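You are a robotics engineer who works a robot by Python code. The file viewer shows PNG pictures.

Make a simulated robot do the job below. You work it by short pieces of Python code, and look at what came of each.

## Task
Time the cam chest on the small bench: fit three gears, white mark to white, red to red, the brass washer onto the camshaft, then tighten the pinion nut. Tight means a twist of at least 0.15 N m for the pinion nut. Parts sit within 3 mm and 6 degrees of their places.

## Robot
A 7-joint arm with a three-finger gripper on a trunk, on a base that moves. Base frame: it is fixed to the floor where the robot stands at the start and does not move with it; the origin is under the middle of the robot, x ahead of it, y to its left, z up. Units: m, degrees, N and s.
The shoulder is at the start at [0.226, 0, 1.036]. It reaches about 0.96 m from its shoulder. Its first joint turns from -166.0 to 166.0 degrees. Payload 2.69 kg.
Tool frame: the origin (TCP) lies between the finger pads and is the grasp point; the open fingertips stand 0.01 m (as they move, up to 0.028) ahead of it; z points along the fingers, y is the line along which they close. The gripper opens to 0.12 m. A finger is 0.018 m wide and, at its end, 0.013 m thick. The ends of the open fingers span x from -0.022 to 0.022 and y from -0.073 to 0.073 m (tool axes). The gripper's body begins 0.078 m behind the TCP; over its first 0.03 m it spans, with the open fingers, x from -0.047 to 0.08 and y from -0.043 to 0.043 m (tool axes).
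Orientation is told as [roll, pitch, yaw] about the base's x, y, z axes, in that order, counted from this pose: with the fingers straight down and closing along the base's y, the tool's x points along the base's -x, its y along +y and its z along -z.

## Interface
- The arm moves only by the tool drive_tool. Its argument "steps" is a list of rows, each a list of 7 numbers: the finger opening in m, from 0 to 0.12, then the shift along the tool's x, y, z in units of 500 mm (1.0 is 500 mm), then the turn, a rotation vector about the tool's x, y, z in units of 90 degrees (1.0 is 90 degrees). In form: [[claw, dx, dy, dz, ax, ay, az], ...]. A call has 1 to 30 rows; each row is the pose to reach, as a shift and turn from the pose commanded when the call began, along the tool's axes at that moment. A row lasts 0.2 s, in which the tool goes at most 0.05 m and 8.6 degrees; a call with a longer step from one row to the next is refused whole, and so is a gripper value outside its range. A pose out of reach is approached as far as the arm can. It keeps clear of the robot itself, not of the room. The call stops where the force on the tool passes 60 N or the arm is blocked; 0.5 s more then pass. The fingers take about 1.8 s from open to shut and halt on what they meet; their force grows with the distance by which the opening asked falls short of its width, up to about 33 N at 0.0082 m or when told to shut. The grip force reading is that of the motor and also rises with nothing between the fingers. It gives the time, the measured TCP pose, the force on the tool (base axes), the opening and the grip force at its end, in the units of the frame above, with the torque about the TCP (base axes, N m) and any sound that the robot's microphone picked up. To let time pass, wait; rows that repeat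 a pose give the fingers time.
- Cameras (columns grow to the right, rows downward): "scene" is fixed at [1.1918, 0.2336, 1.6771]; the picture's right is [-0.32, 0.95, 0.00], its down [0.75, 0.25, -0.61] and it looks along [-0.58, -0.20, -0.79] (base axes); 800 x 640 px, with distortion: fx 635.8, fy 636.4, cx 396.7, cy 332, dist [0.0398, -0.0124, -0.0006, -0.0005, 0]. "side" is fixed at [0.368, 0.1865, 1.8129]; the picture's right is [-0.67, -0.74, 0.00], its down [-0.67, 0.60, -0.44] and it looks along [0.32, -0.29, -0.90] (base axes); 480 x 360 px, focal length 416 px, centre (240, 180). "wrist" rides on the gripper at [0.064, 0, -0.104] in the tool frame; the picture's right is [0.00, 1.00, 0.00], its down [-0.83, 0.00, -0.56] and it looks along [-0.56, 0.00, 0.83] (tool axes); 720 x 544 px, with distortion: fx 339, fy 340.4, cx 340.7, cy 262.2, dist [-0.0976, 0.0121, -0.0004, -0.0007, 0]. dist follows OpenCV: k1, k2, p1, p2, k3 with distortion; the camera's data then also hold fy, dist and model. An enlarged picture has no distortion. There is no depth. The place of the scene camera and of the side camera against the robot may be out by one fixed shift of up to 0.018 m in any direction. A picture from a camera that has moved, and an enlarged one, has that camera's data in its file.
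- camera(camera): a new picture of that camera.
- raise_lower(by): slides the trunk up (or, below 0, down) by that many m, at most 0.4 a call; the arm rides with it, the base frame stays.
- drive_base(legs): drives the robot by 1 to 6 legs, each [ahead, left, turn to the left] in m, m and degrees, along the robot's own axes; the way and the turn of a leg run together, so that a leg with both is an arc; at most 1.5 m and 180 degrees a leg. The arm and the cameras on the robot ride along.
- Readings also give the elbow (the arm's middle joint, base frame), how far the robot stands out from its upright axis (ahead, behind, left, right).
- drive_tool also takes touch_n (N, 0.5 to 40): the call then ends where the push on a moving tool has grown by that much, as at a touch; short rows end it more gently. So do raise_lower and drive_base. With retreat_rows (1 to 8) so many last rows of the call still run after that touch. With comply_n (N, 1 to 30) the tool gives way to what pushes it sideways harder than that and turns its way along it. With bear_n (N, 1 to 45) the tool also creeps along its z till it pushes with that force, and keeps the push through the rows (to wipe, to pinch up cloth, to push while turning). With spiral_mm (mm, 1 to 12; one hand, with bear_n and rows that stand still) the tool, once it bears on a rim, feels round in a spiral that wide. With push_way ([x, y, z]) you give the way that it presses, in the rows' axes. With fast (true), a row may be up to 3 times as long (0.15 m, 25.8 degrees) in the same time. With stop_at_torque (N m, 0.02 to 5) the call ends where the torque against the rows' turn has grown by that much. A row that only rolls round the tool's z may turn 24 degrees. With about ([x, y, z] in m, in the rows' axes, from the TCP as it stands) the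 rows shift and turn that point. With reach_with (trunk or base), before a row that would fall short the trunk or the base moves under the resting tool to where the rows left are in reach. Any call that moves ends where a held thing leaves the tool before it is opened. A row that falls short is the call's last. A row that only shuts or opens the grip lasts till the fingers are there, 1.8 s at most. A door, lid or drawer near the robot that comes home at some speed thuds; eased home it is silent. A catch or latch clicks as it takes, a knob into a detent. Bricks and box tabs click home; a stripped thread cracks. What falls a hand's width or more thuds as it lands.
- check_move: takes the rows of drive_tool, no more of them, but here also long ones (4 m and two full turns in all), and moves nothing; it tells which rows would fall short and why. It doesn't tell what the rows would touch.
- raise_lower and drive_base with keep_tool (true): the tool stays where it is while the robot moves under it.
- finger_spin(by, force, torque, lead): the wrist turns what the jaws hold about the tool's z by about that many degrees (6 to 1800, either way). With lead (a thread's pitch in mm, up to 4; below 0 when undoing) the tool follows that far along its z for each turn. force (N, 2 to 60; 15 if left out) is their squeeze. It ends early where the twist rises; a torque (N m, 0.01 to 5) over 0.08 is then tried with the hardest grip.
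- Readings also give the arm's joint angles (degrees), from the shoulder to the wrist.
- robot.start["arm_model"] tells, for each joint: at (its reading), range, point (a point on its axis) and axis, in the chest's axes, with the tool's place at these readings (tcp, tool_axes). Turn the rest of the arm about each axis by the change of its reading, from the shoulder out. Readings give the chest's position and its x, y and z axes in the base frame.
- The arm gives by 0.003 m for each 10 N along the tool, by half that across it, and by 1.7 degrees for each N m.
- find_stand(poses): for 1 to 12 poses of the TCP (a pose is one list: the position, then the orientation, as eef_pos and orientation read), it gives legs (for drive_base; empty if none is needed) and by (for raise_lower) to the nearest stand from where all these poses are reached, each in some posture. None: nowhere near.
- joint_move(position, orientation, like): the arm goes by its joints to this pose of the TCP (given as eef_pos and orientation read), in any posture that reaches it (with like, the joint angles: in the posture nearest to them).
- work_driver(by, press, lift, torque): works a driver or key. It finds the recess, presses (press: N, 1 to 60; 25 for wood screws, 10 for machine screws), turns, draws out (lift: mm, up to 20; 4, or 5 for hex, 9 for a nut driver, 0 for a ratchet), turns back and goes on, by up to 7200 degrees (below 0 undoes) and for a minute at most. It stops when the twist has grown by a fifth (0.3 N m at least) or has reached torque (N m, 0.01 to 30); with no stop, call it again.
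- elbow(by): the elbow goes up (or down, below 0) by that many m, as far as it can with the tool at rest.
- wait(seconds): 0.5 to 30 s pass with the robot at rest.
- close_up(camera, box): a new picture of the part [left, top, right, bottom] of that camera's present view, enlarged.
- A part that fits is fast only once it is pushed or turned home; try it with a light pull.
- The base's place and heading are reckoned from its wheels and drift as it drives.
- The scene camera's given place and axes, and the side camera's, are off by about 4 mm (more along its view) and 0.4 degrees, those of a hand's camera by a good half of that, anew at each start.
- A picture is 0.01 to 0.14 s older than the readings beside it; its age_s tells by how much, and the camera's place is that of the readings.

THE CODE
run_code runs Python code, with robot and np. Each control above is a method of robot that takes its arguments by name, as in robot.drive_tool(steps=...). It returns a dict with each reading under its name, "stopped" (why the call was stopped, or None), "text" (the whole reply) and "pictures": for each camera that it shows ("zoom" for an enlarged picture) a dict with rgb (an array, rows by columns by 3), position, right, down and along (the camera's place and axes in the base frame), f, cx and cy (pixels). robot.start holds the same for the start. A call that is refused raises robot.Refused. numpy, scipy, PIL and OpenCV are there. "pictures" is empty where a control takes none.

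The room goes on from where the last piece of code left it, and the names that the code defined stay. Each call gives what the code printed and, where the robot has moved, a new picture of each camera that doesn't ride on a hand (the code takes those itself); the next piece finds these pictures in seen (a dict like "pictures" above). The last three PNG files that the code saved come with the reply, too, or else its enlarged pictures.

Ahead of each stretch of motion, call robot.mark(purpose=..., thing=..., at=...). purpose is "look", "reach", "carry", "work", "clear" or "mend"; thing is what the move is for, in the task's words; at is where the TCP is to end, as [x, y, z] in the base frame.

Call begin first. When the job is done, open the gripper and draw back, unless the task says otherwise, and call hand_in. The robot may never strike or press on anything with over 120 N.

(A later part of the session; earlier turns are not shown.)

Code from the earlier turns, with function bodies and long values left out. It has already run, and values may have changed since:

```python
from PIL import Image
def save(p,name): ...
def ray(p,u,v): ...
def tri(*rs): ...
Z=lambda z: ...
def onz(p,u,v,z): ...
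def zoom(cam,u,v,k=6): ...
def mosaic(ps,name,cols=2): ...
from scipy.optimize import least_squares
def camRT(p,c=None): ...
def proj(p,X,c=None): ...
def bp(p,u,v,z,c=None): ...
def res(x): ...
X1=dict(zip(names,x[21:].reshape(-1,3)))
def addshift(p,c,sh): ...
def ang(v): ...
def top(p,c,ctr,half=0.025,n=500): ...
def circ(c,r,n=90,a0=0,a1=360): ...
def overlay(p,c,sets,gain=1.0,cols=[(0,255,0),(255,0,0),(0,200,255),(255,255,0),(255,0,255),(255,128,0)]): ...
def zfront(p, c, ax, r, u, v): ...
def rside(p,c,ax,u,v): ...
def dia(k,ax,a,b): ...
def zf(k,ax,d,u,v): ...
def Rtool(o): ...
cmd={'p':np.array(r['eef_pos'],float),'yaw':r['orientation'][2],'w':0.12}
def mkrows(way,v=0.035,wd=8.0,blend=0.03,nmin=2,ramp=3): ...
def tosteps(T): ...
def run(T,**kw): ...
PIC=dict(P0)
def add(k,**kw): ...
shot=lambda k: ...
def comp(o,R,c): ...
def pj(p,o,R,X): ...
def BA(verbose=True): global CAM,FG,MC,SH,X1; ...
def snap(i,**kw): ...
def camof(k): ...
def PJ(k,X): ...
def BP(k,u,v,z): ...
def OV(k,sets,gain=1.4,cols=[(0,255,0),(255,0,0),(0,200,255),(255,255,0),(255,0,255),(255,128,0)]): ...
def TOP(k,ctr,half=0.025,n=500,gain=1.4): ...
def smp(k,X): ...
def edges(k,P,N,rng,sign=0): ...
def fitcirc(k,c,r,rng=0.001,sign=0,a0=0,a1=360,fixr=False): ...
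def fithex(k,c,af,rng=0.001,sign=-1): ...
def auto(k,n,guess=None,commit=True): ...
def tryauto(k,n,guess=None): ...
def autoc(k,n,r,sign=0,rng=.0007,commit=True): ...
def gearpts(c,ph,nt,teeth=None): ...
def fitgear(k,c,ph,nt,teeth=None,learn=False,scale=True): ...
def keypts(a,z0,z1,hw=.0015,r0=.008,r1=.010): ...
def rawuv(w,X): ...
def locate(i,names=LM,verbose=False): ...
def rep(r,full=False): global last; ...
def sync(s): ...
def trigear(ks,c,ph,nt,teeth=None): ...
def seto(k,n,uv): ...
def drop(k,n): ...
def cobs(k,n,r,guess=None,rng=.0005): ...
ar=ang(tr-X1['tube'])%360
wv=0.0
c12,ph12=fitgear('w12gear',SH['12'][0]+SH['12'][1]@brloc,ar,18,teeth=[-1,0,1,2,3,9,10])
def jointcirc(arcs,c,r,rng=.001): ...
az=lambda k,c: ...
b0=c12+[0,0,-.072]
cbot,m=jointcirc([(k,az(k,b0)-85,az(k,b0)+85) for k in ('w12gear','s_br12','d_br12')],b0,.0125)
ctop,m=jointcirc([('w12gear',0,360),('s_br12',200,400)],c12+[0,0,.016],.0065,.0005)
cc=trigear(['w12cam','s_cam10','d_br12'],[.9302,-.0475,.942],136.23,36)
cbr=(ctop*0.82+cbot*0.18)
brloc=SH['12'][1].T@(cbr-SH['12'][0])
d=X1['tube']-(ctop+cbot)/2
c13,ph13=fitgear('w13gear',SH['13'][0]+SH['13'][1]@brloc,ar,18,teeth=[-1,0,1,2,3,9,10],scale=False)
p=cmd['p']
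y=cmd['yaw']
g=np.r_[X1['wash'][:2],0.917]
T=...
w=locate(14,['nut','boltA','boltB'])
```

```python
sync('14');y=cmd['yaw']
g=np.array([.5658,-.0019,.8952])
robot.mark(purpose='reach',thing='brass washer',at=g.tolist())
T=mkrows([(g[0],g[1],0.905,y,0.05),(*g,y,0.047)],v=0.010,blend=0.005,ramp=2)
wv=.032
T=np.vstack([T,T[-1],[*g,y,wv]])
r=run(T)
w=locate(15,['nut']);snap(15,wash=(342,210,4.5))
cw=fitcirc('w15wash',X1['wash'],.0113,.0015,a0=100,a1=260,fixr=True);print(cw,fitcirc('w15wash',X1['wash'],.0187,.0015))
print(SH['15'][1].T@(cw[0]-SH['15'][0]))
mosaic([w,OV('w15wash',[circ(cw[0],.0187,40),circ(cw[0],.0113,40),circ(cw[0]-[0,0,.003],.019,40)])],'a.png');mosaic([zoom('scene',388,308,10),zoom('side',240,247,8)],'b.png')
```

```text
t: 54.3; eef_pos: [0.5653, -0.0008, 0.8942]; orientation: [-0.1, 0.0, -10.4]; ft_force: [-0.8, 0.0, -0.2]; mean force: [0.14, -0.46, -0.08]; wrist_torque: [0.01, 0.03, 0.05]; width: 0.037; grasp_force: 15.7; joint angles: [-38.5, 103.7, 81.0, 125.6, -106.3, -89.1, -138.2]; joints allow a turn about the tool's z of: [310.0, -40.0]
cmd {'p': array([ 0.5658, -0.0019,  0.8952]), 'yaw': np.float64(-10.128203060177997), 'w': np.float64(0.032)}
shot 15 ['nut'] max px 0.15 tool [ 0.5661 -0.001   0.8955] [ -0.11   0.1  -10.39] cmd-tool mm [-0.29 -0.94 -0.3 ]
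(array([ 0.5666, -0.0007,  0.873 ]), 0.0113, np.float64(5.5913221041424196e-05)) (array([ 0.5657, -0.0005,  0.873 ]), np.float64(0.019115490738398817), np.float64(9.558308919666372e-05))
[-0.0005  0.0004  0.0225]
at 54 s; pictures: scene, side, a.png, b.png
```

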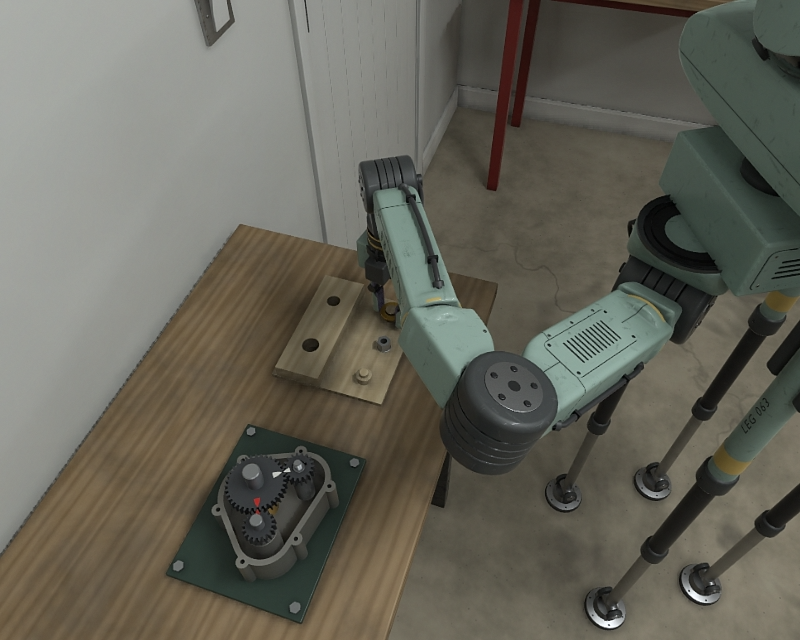

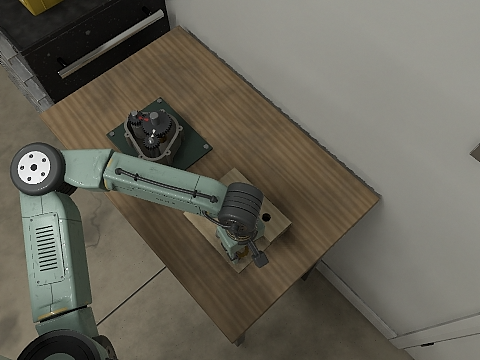

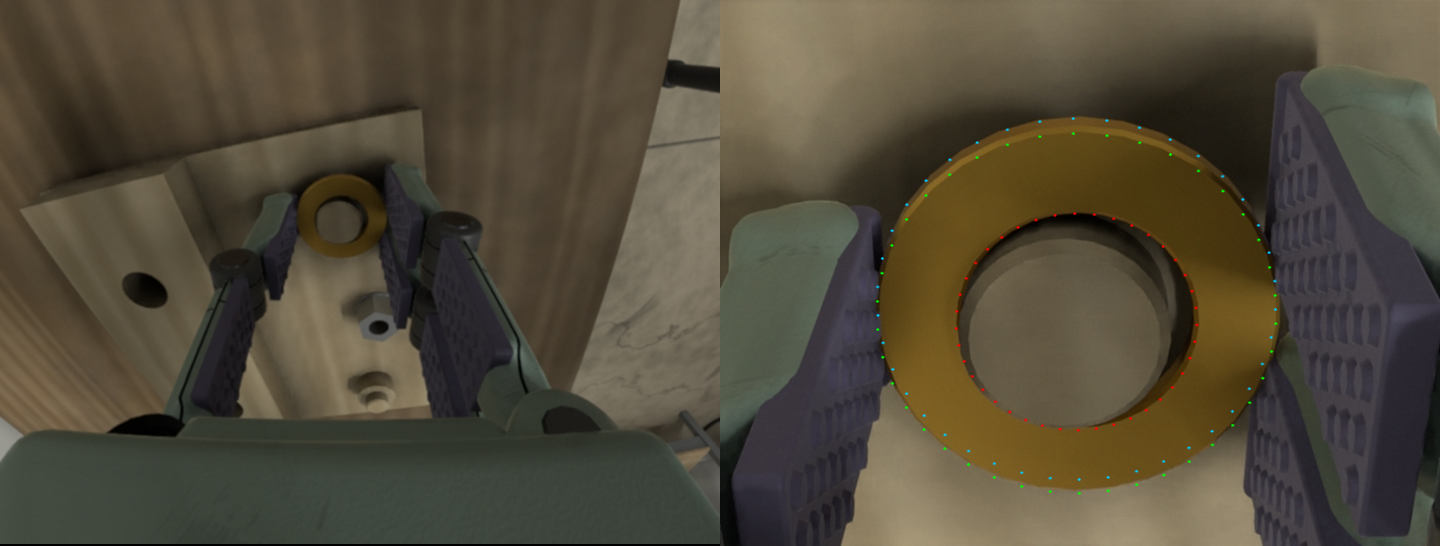

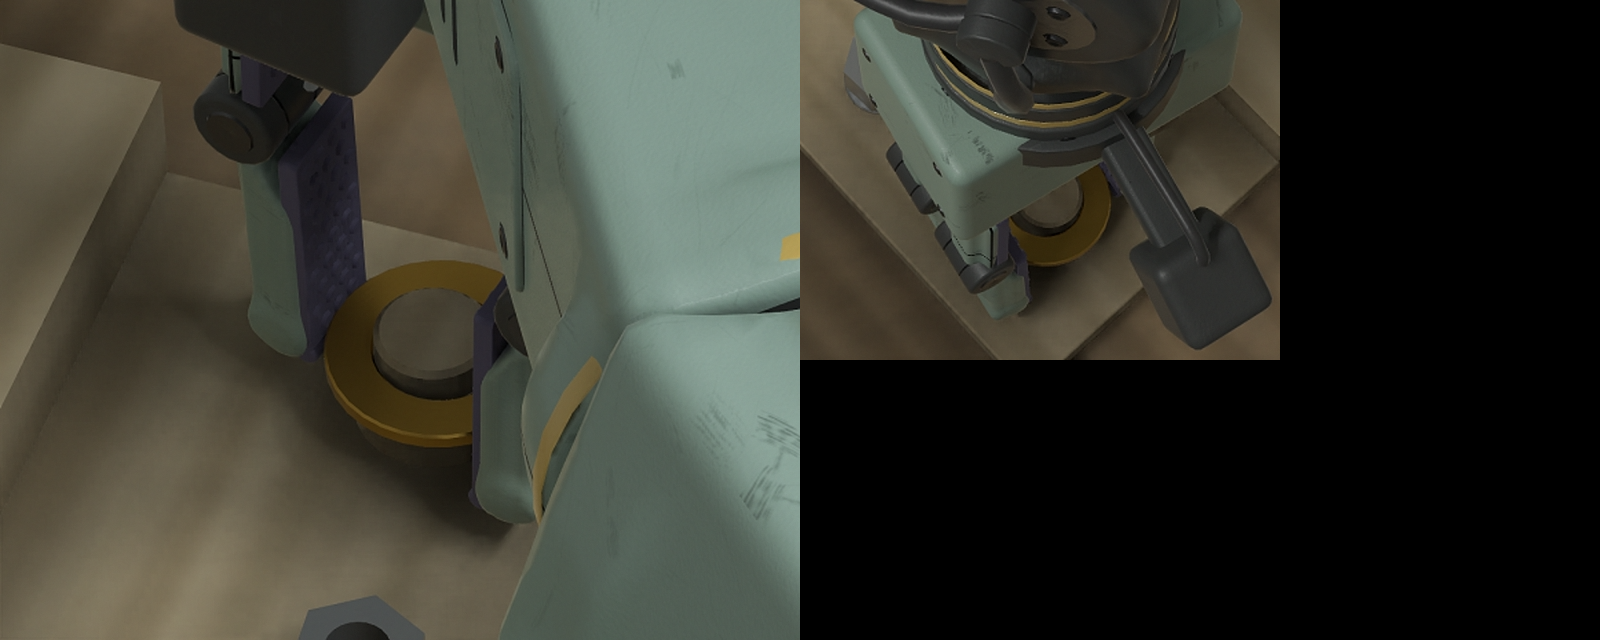

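```python
wloc=np.array([-.0003,.0004,.0225])
sync('15');p=cmd['p'];y=cmd['yaw']
g=np.r_[cc[:2],1.003]-Rtool([0,0,y])@[wloc[0],wloc[1],0]
T=mkrows([(p[0],p[1],0.94,y,wv),(0.83,-0.035,1.018,y,wv),(g[0],g[1],1.018,y,wv),(*g,y,wv)],v=0.03,blend=0.025,ramp=4)
robot.mark(purpose='carry',thing='brass washer',at=[g[0],g[1],.9705])
r=run(T)
w=locate(16);snap(16,wash=(342,210,4.5),gear=(342,180,3))
PIC['s_w16']=zoom('scene',250,474,10);PIC['d_w16']=zoom('side',153,115,10)
c0=SH['16'][0]+SH['16'][1]@wloc;print(c0,(c0-cc)*1e3)
sets=[circ(c0,.0185,40),circ(c0,.0113,40),circ(cc+[0,0,.03],.00925,40),circ(cc,.0105,40)]
mosaic([w,OV('w16wash',sets)],'a.png');mosaic([OV('s_w16',sets),OV('d_w16',sets)],'b.png')
```

```text
t: 58.4; eef_pos: [0.9302, -0.0472, 1.0011]; orientation: [-0.1, 0.0, -10.4]; ft_force: [0.3, -0.1, -0.1]; wrist_torque: [-0.01, -0.01, -0.02]; width: 0.037; grasp_force: 15.3; joint angles: [-52.8, 105.9, 78.9, 76.8, -103.4, -104.0, -77.3]; joints allow a turn about the tool's z of: [250.0, -100.0]
cmd {'p': array([ 0.9298, -0.0479,  1.003 ]), 'yaw': np.float64(-10.388464962655148), 'w': np.float64(0.032)}
shot 16 ['h1', 'h2', 'h3', 'h6', 'boltA'] max px 0.43 tool [ 0.9298 -0.0472  1.0012] [ -0.09   0.02 -10.43] cmd-tool mm [-0.03 -0.7   1.81]
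[ 0.9302 -0.0469  0.9787] [ 0.0117  0.665  36.6665]
at 58 s; pictures: scene, side, a.png, b.png
```

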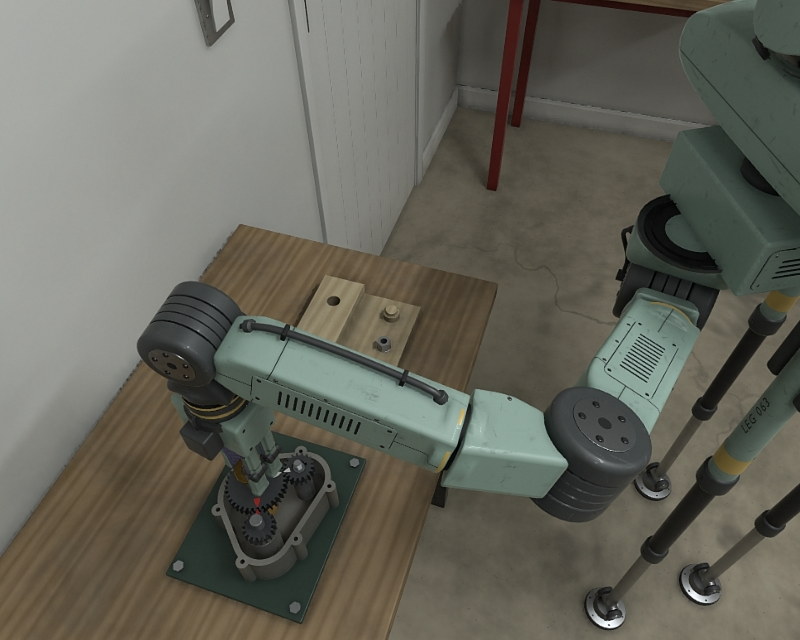

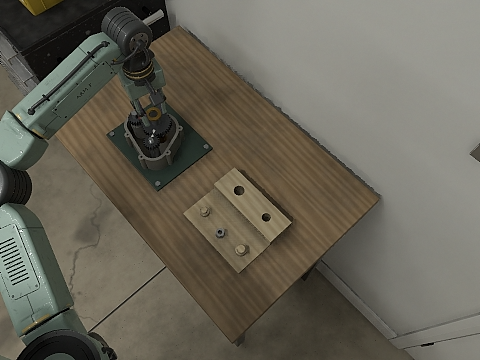

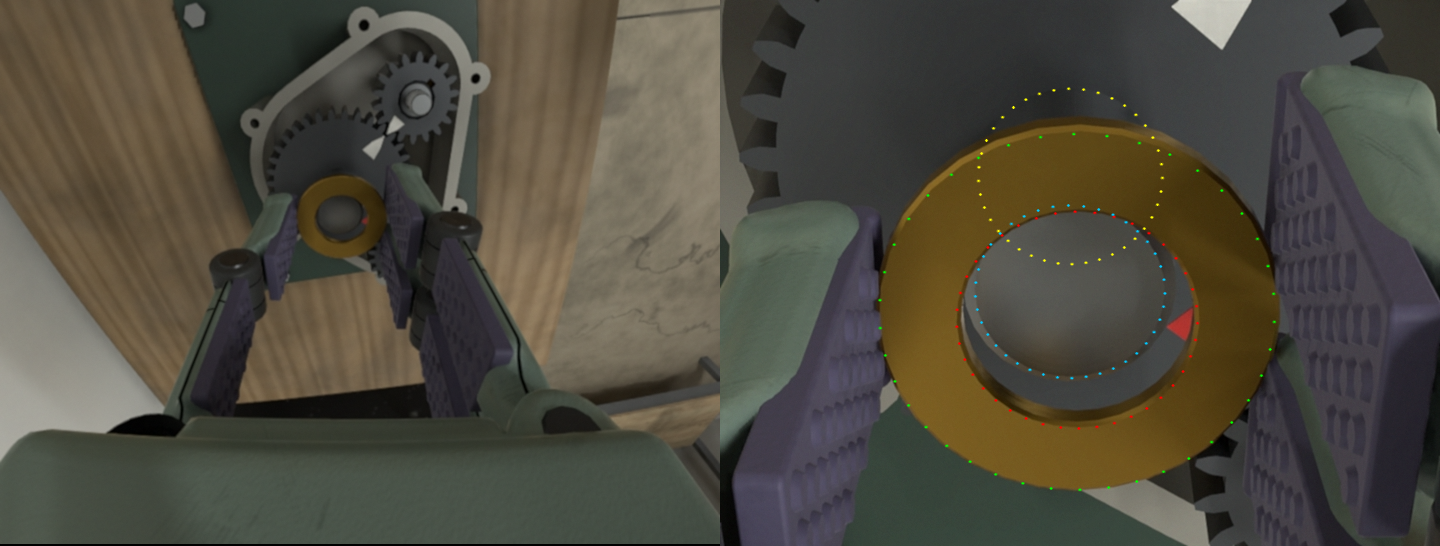

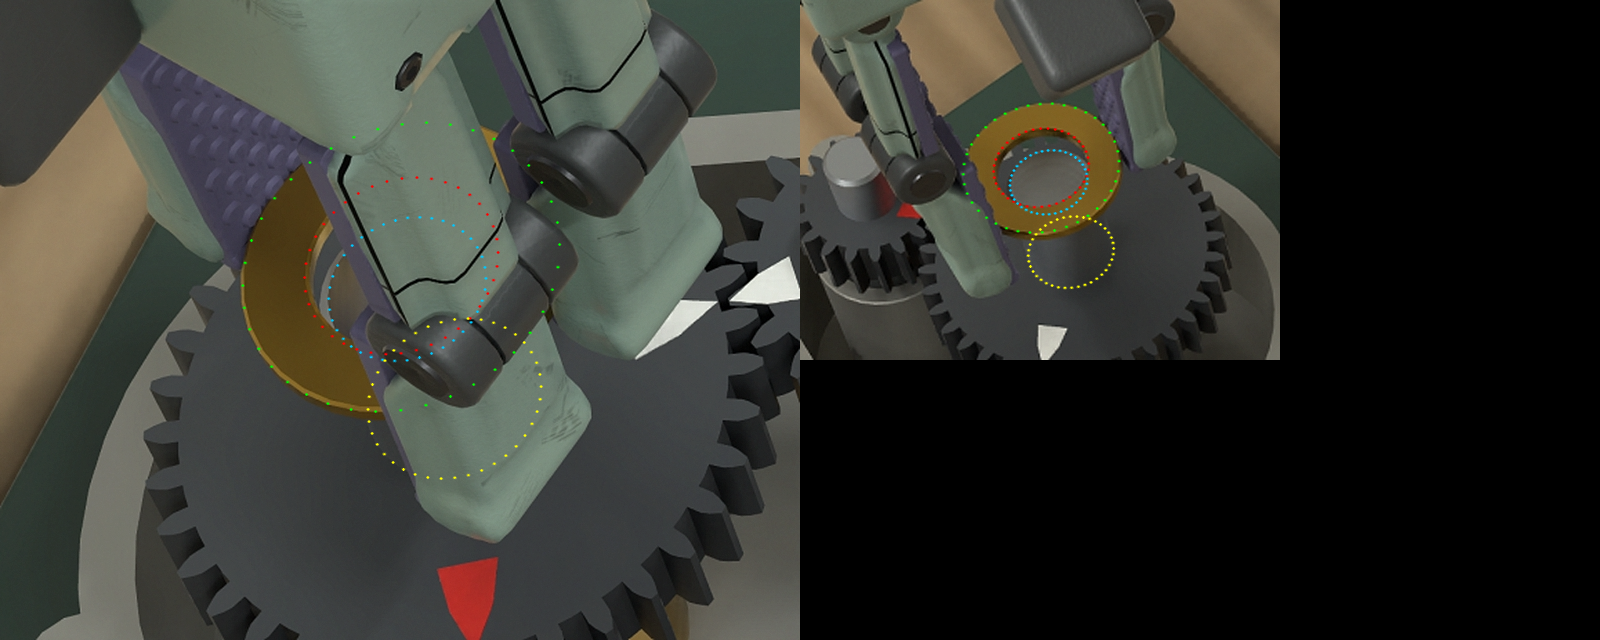

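```python
sync('16');p=cmd['p']+[0,-.0006,0];y=cmd['yaw']
T=mkrows([(p[0],p[1],p[2]-.003,y,wv),(p[0],p[1],.9705,y,wv)],v=0.004,blend=0.001,ramp=3)
r=run(T,touch_n=6)
w=locate(17);snap(17,wash=(342,215,4))
c0=SH['17'][0]+SH['17'][1]@wloc;print(c0,(c0-cc)*1e3)
mosaic([w,OV('w17wash',[circ(c0,.0185,40),circ(c0,.0113,40)])],'a.png');mosaic([zoom('scene',255,482,10),zoom('side',156,122,10)],'b.png')
```

```text
t: 60.7; eef_pos: [0.9288, -0.0484, 0.9721]; orientation: [-0.1, 0.0, -10.4]; ft_force: [1.1, 1.2, 0.7]; wrist_torque: [0.0, -0.03, 0.02]; width: 0.037; grasp_force: 15.2; joint angles: [-53.5, 103.3, 79.9, 79.3, -101.5, -102.1, -78.3]; joints allow a turn about the tool's z of: [250.0, -100.0]
cmd {'p': array([ 0.9298, -0.0478,  0.9705]), 'yaw': np.float64(-10.433652028149908), 'w': np.float64(0.032)}
shot 17 ['h1', 'h2', 'h6', 'boltA'] max px 0.42 tool [ 0.9294 -0.0479  0.9721] [ -0.05   0.08 -10.41] cmd-tool mm [ 0.41  0.11 -1.6 ]
[ 0.9297 -0.0476  0.9496] [-0.4174 -0.0283  7.572 ]
at 61 s; pictures: scene, side, a.png, b.png
```

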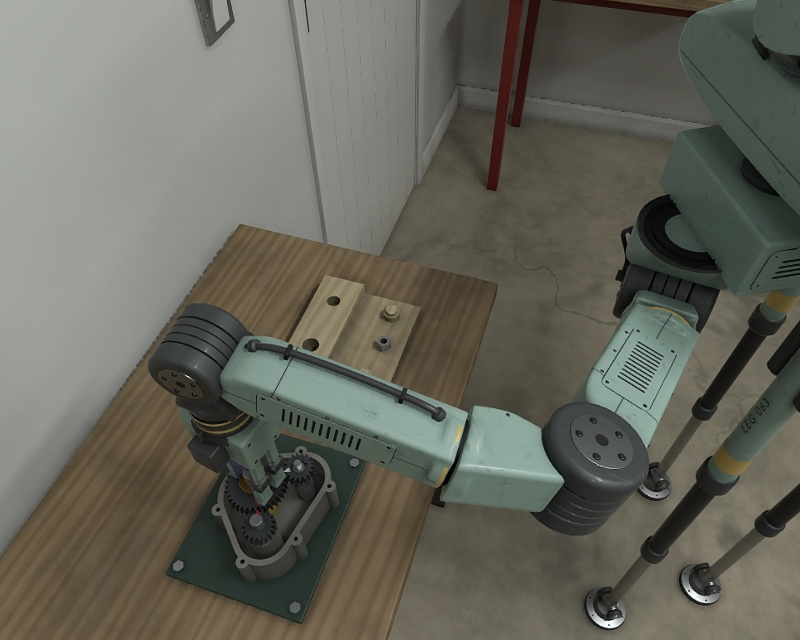

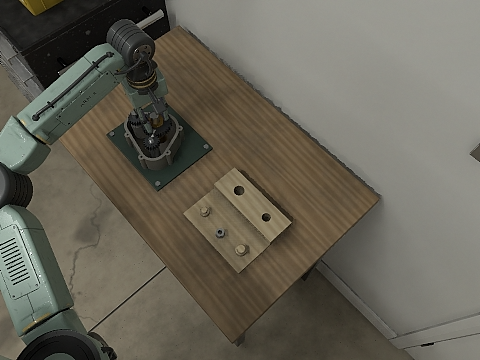

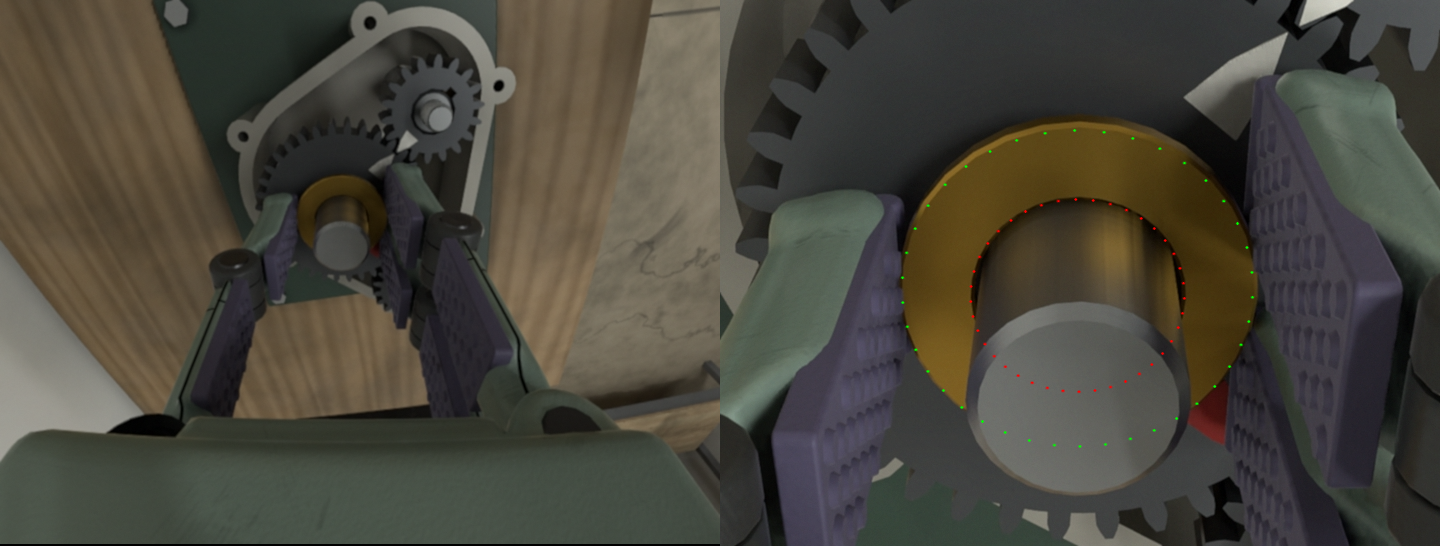

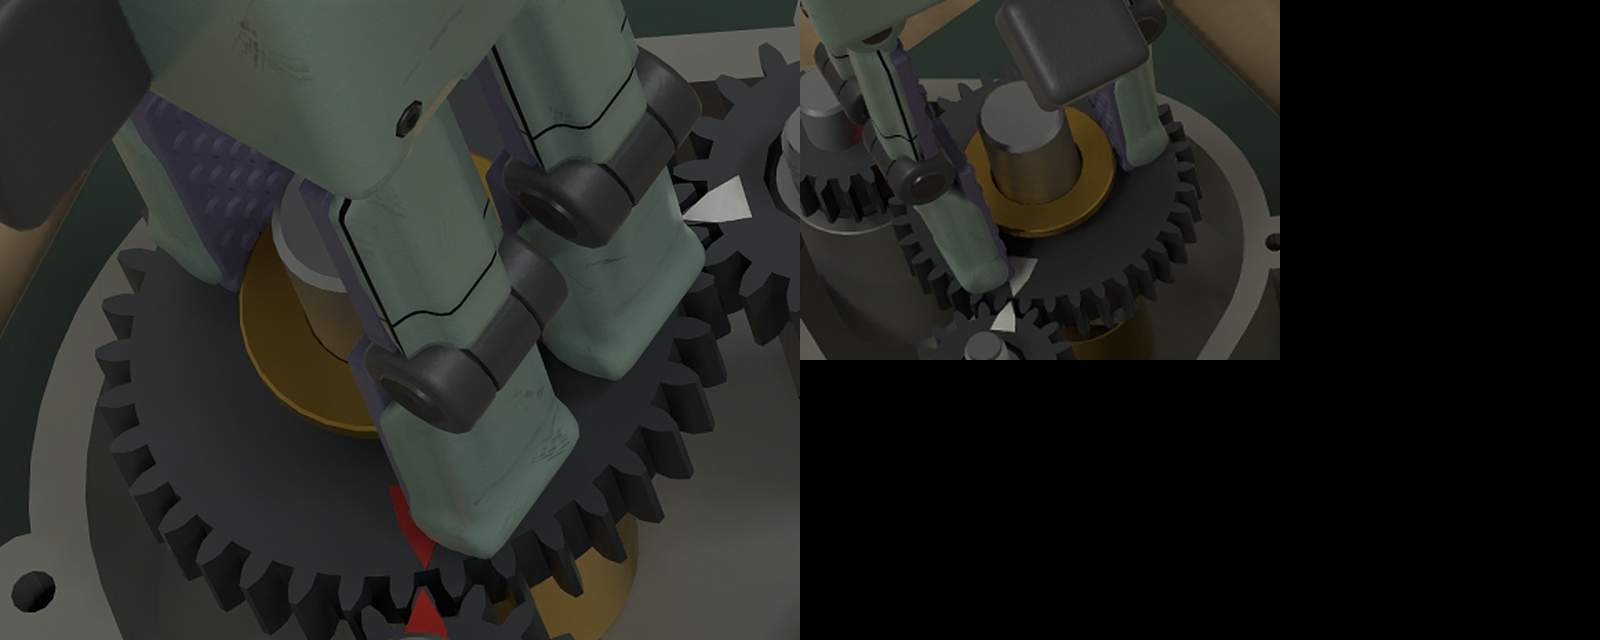

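```python
hx=fithex('w3nut',X1['nut'],.019,.001,sign=0);print(hx,fithex('w14nut',X1['nut'],.019,.001,sign=0))
yn=(hx[1]-90+30)%60-30;print(yn)
sync('17');p=cmd['p']+[.0002,0,-.0012];y=cmd['yaw']
robot.mark(purpose='clear',thing='brass washer',at=p.tolist())
r=run([[*p,y,wv],[*p,y,.046]])
g=np.r_[X1['nut'][:2],0.912]
T=mkrows([(p[0],p[1],1.03,y,.046),(0.83,-0.03,1.02,y+5,.042),(g[0],g[1],0.96,yn,.034),(*g,yn,.034)],v=0.035,blend=0.022)
print(len(T));print(T[:5])
robot.mark(purpose='reach',thing='pinion nut',at=[g[0],g[1],.8905])
r=run(T)
w=locate(18,['nut','boltA','boltB']);snap(18,n=(342,200,5))
PIC['s_all18']=zoom('scene',268,490,6)
print(fithex('w18n',X1['nut'],.019,.001,sign=0))
mosaic([w,OV('w18n',[circ(X1['nut'],.0053,30)])],'a.png');Image.fromarray(OV('s_all18',[circ(cc+[0,0,.003],.0185,40)])).save('b.png')
```

```text
(array([0.6288, 0.008 , 0.8743]), np.float64(34.4135068573653), np.float64(0.019060517587374377), np.float64(1.0198564956661556e-05)) (array([0.6288, 0.008 , 0.8743]), np.float64(34.47724559833766), np.float64(0.019102081133332612), np.float64(1.7013616133550512e-05))
4.413506857365299
t: 61.4; eef_pos: [0.9289, -0.0496, 0.9709]; orientation: [-0.1, 0.0, -10.4]; ft_force: [0.7, -0.1, 0.8]; wrist_torque: [0.0, -0.01, 0.0]; width: 0.0457; grasp_force: 0.0; joint angles: [-53.6, 103.2, 79.9, 79.4, -101.4, -102.0, -78.3]; joints allow a turn about the tool's z of: [250.0, -100.0]
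cmd {'p': array([ 0.9296, -0.0479,  0.9709]), 'yaw': np.float64(-10.414567710912573), 'w': np.float64(0.046)}
14
[[  0.9296  -0.0479   0.9822 -10.4146   0.046 ]
 [  0.9296  -0.0479   1.0048 -10.4146   0.046 ]
 [  0.912   -0.0447   1.028   -9.5302   0.0453]
 [  0.8788  -0.0388   1.0249  -7.862    0.044 ]
 [  0.8455  -0.0328   1.0215  -6.1954   0.0426]]
t: 64.6; eef_pos: [0.6286, 0.0089, 0.9122]; orientation: [-0.2, 0.0, 4.3]; ft_force: [-0.3, -0.2, -0.7]; wrist_torque: [-0.01, 0.0, 0.03]; width: 0.0348; grasp_force: 0.1; joint angles: [-49.3, 108.9, 80.8, 125.1, -110.4, -86.3, -141.5]; joints allow a turn about the tool's z of: [320.0, -30.0]
cmd {'p': array([0.6288, 0.008 , 0.912 ]), 'yaw': np.float64(4.413506857365299), 'w': np.float64(0.034)}
shot 18 ['nut'] max px 0.1 tool [0.6296 0.0087 0.912 ] [-0.19  0.02  4.27] cmd-tool mm [-0.73 -0.78 -0.01]
(array([0.6288, 0.008 , 0.8743]), np.float64(34.252555036713964), np.float64(0.019001563160997482), np.float64(2.6104303800661883e-05))
at 65 s; pictures: scene, side, a.png, b.png
```

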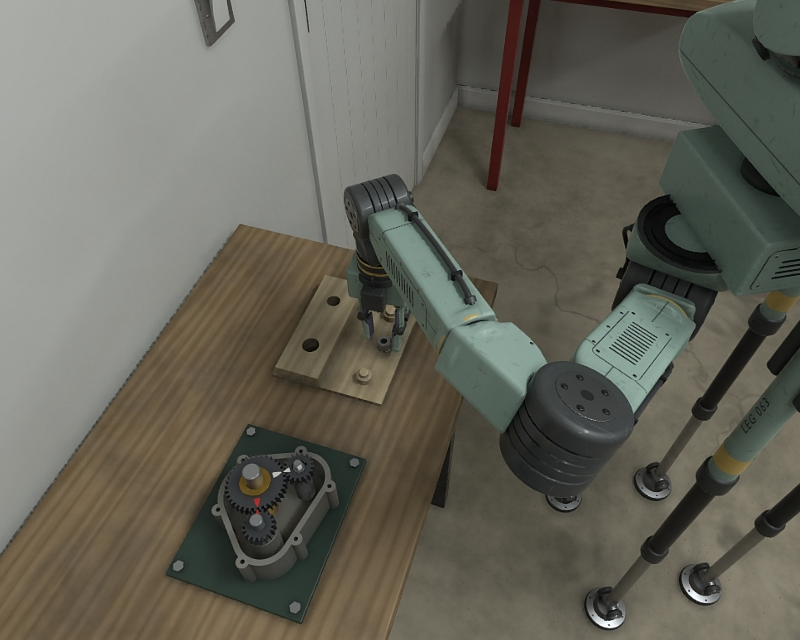

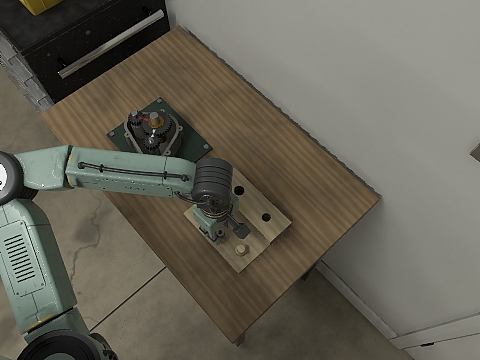

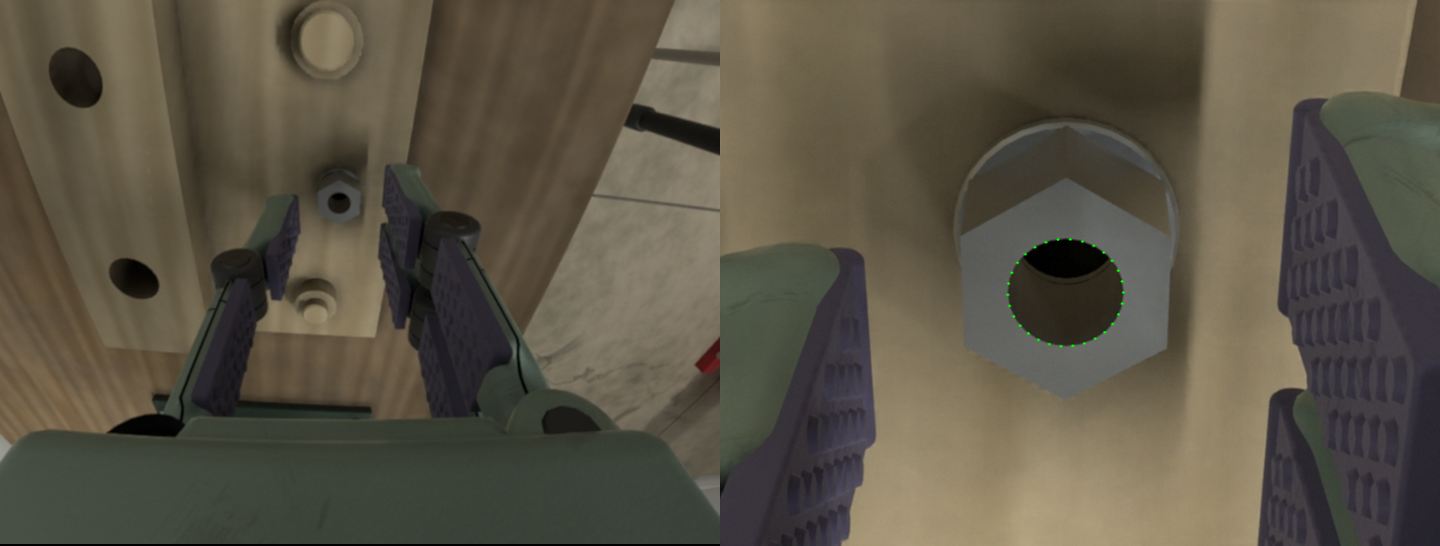

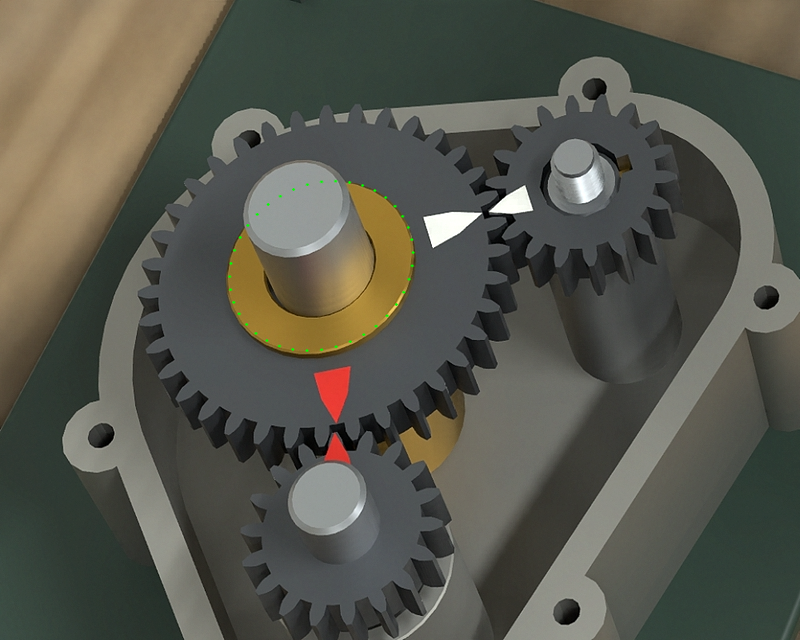

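```python
sync('18');y=cmd['yaw']
g=np.array([.6288,.008,.8905])
robot.mark(purpose='reach',thing='pinion nut',at=g.tolist())
T=mkrows([(g[0],g[1],0.902,y,0.033),(*g,y,0.029)],v=0.010,blend=0.005,ramp=2)
wv=.0135
T=np.vstack([T,T[-1],[*g,y,wv]])
r=run(T)
w=locate(19,['boltA','boltB']);snap(19,n=(342,218,6))
h=fithex('w19n',X1['nut'],.019,.002,sign=0);print(h,fitcirc('w19n',h[0],.0053,.001,1))
nloc=SH['19'][1].T@(h[0]-SH['19'][0]);print(nloc)
PIC['s_n19']=zoom('scene',384,338,12)
mosaic([w,OV('w19n',[circ(h[0],.0053,30)])],'a.png');mosaic([OV('s_n19',[circ(X1['nut'],.0053,30)]),zoom('side',221,233,10)],'b.png')
```

```text
t: 66.4; eef_pos: [0.6286, 0.0062, 0.8895]; orientation: [-0.1, 0.0, 4.8]; ft_force: [-0.1, 0.4, -0.6]; mean force: [0.24, -0.24, 0.19]; wrist_torque: [0.04, 0.01, 0.01]; width: 0.0191; grasp_force: 18.9; joint angles: [-48.5, 107.4, 83.7, 125.7, -107.6, -84.7, -142.7]; joints allow a turn about the tool's z of: [320.0, -30.0]
cmd {'p': array([0.6288, 0.008 , 0.8905]), 'yaw': np.float64(4.274145695638217), 'w': np.float64(0.0135)}
shot 19 [] max px None tool [0.6284 0.006  0.8907] [-0.19  0.11  4.76] cmd-tool mm [ 0.37  2.   -0.18]
(array([0.6289, 0.0059, 0.8743]), np.float64(34.65479502581628), np.float64(0.01908120995643397), np.float64(1.4414589519944458e-05)) (array([0.6289, 0.0059, 0.8743]), np.float64(0.005304124794401837), np.float64(1.3633350634971453e-05))
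[-0.0005 -0.0001  0.0164]
at 66 s; pictures: scene, side, a.png, b.png
```

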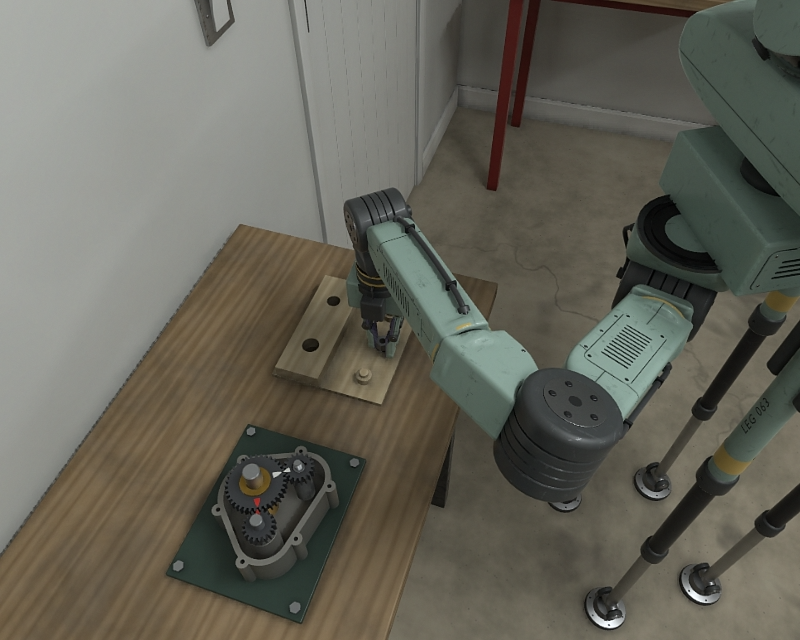

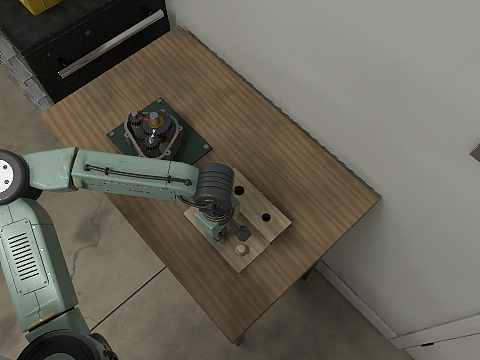

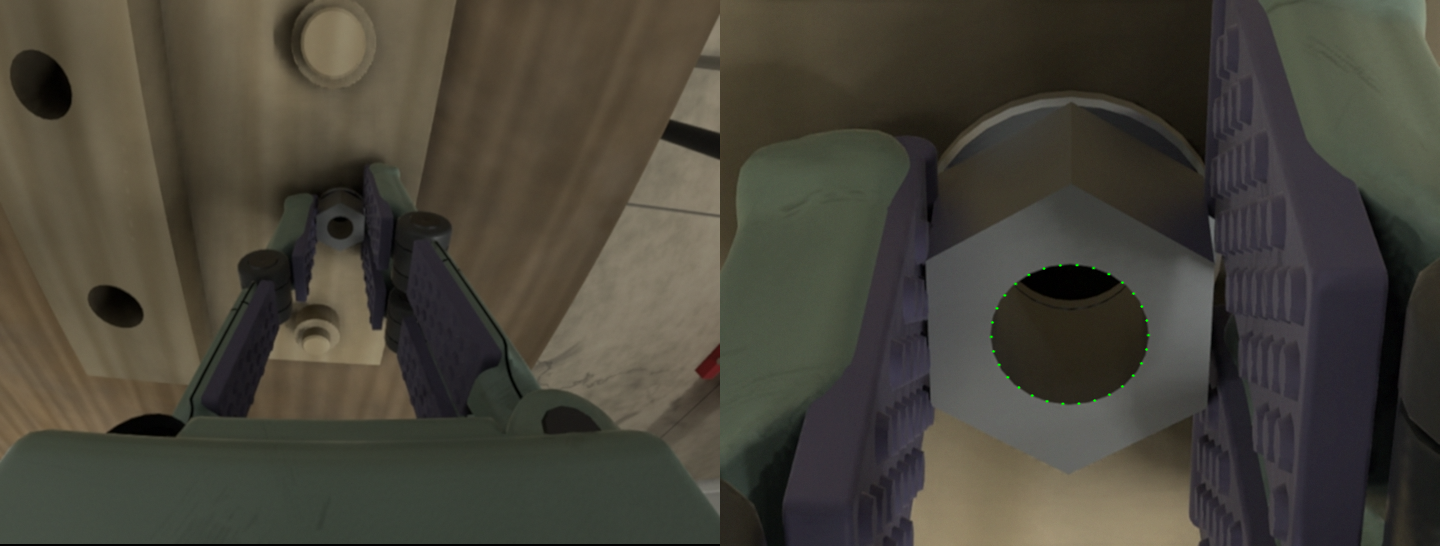

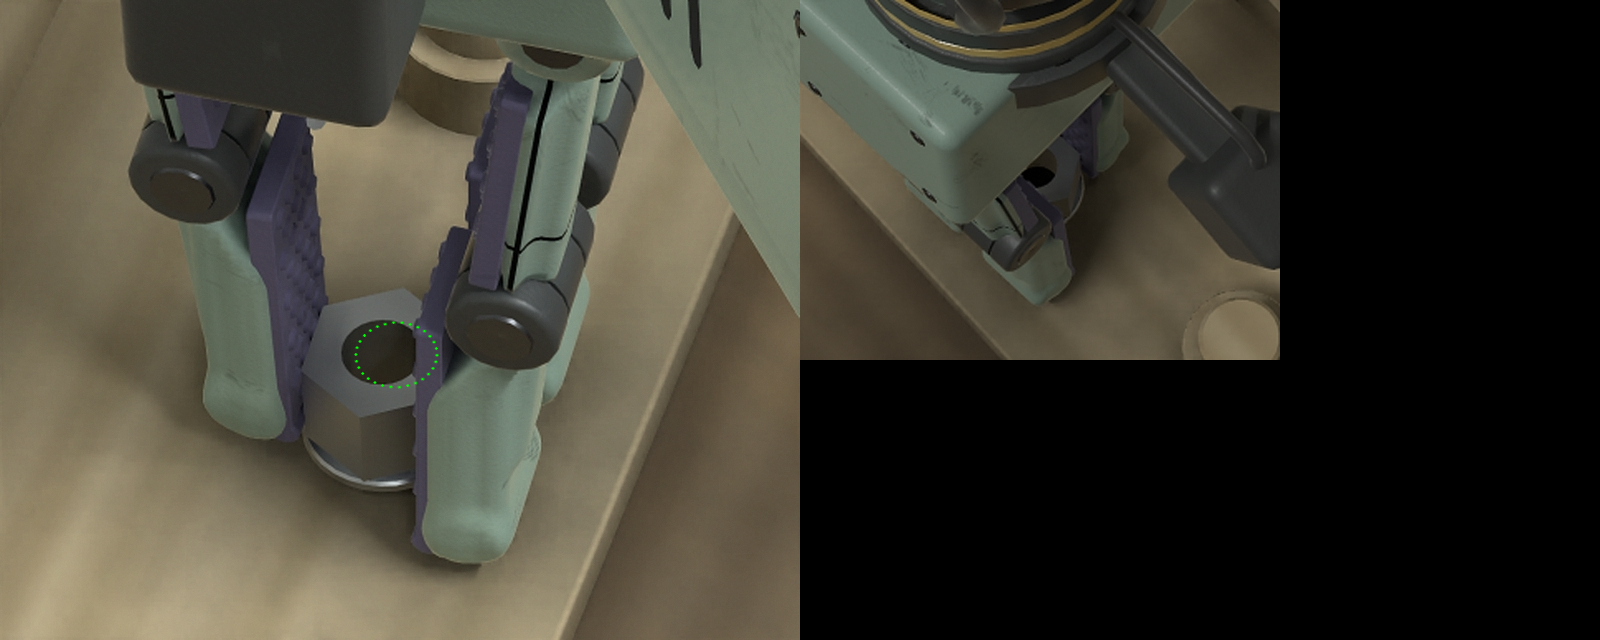

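```python
nloc=np.array([-.0004,-.0001,.0163])
sync('19');cmd['p'][1]+=.0004;p=cmd['p'];y=cmd['yaw']
g=np.r_[X1['crank'][:2],0.9905]-Rtool([0,0,y])@[nloc[0],nloc[1],0]
T=mkrows([(p[0],p[1],0.935,y,wv),(0.82,-0.002,1.003,y,wv),(g[0],g[1],1.003,y,wv),(*g,y,wv)],v=0.03,blend=0.025,ramp=4)
robot.mark(purpose='carry',thing='pinion nut',at=[g[0],g[1],.983])
r=run(T)
w=locate(20);snap(20,n=(342,205,5))
PIC['s_n20']=zoom('scene',296,462,12);PIC['d_n20']=zoom('side',149,137,12)
c0=SH['20'][0]+SH['20'][1]@nloc;print(c0,(c0-X1['crank'])*1e3)
h=fithex('w20n',c0,.019,.001,sign=0);print(h,(h[0]-X1['crank'])*1e3)
sets=[circ(h[0],.0053,30),circ(h[0]-[0,0,.0155],.0112,40)]
mosaic([w,OV('w20n',sets)],'a.png');mosaic([OV('s_n20',sets),OV('d_n20',sets)],'b.png')
```

```text
t: 69.6; eef_pos: [0.8935, -0.0094, 0.9899]; orientation: [-0.1, 0.0, 4.8]; ft_force: [-0.1, 0.1, -0.4]; wrist_torque: [0.0, -0.02, 0.0]; width: 0.0191; grasp_force: 18.5; joint angles: [-60.7, 106.4, 77.9, 91.4, -107.0, -101.0, -99.4]; joints allow a turn about the tool's z of: [270.0, -80.0]
cmd {'p': array([ 0.8945, -0.0064,  0.9905]), 'yaw': np.float64(4.756379091480454), 'w': np.float64(0.0135)}
shot 20 ['h1', 'h2', 'h6', 'boltA', 'boltB'] max px 0.57 tool [ 0.8937 -0.0079  0.9892] [-0.22 -0.02  4.75] cmd-tool mm [0.77 1.58 1.25]
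[ 0.8942 -0.0081  0.9729] [-0.7586 -1.6435 20.1982]
(array([ 0.8942, -0.008 ,  0.9729]), np.float64(34.65579147906811), np.float64(0.019093633574767326), np.float64(2.7076150246556525e-05)) [-0.749  -1.624  20.1982]
at 70 s; pictures: scene, side, a.png, b.png
```

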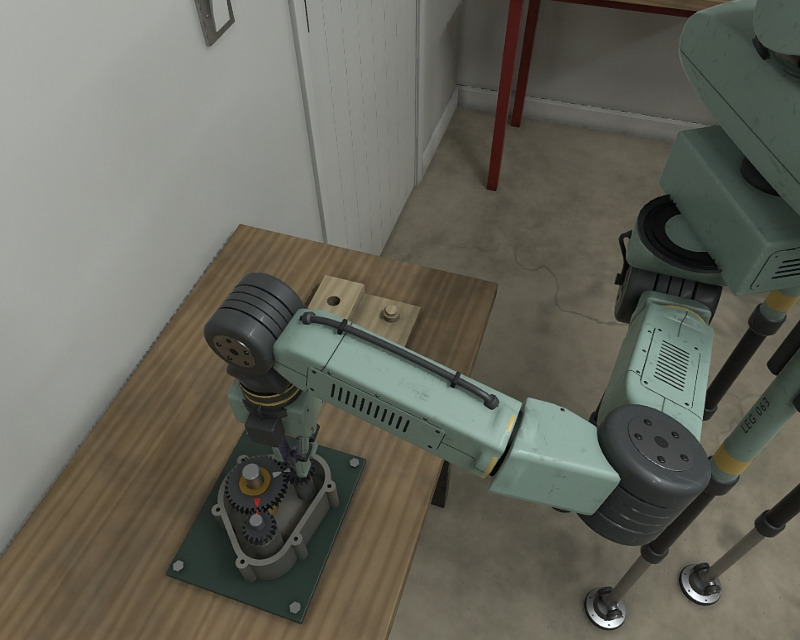

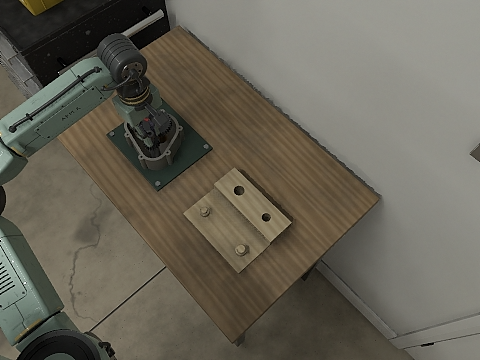

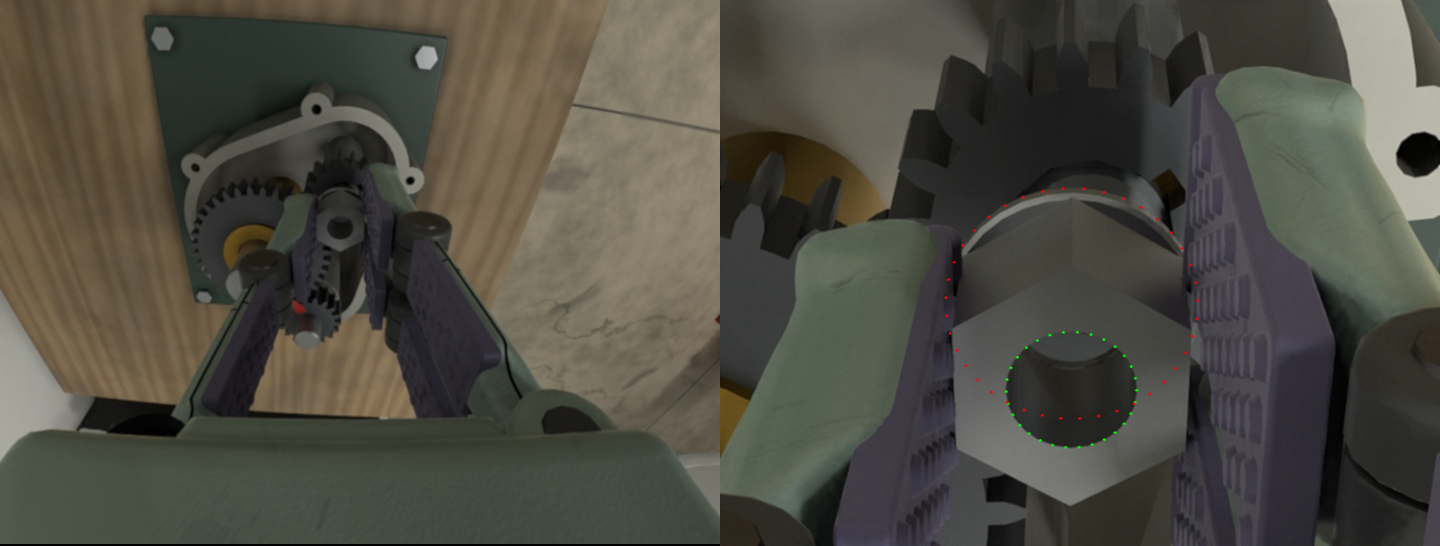

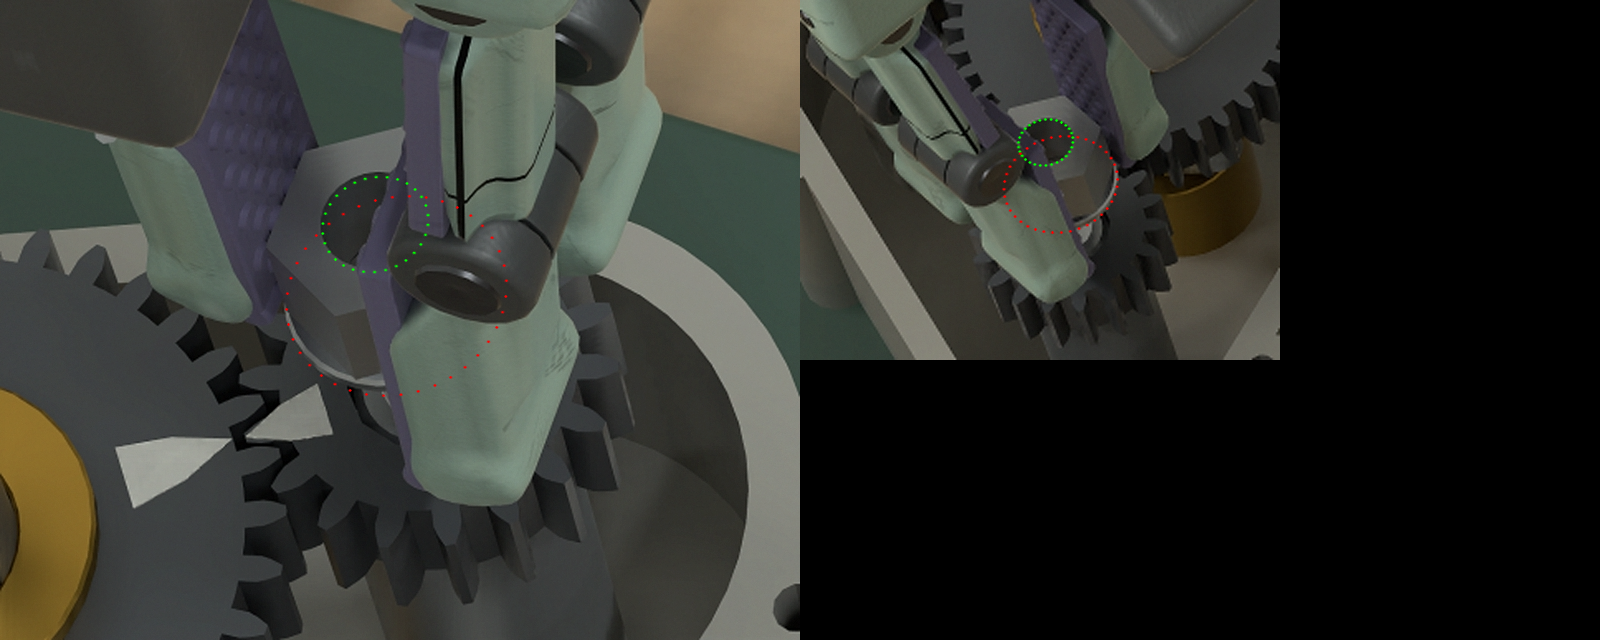

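```python
cn,m=jointcirc([('w20n',0,360),('s_n20',200,350)],h[0],.0053,.0007);print(cn,m);nloc=SH['20'][1].T@(cn-SH['20'][0]);print(nloc)
sync('20');p=cmd['p']+[.001,.0016,0];y=cmd['yaw']
T=mkrows([(p[0],p[1],p[2]-.002,y,wv),(p[0],p[1],p[2]-.014,y,wv)],v=0.002,blend=0.001,ramp=1)
r=run(T,touch_n=3)
def nutlook(i):
    w=locate(i);snap(i,n=(342,205,5));s=str(i)
    PIC['s_n'+s]=zoom('scene',296,464,12);PIC['d_n'+s]=zoom('side',150,139,12)
    c0=SH[s][0]+SH[s][1]@nloc;print('by hand',c0,(c0-X1['crank'])*1e3)
    h=fithex('w%dn'%i,c0,.019,.0015,sign=0);print(h,(h[0]-X1['crank'])*1e3)
    sets=[circ(h[0],.0053,30),circ(h[0]-[0,0,.0155],.0112,40)]
    mosaic([w,OV('w%dn'%i,sets)],'a.png');mosaic([OV('s_n'+s,sets),OV('d_n'+s,sets)],'b.png');return h
h=nutlook(21)
```

```text
[ 0.8939 -0.0082  0.9735] 0.07313314941762233
[-0.0002 -0.0002  0.0158]
t: 71.5; eef_pos: [0.8953, -0.007, 0.9803]; orientation: [-0.1, 0.1, 4.8]; ft_force: [-0.2, -0.4, -0.1]; wrist_torque: [-0.02, 0.04, -0.02]; width: 0.0191; grasp_force: 18.5; joint angles: [-61.2, 105.5, 78.3, 92.3, -106.3, -100.4, -99.5]; joints allow a turn about the tool's z of: [270.0, -80.0]; stopped in row 7: the force on the tool changed by as much as was asked; the commanded pose now lies on the row's line, as far along as the tool got
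cmd {'p': array([ 0.8953, -0.007 ,  0.9803]), 'yaw': 4.8, 'w': np.float64(0.0135)}
shot 21 ['h1', 'h2', 'h6', 'boltA', 'boltB'] max px 0.42 tool [ 0.8948 -0.0061  0.9797] [-0.27  0.06  4.75] cmd-tool mm [ 0.53 -0.85  0.56]
by hand [ 0.8949 -0.0064  0.964 ] [ 0.017  -0.0086 11.2042]
(array([ 0.8948, -0.0063,  0.964 ]), np.float64(34.66671243985839), np.float64(0.018988670596708362), np.float64(2.3337399599210275e-05)) [-0.1124  0.1247 11.2042]
at 72 s; pictures: scene, side, a.png, b.png
```

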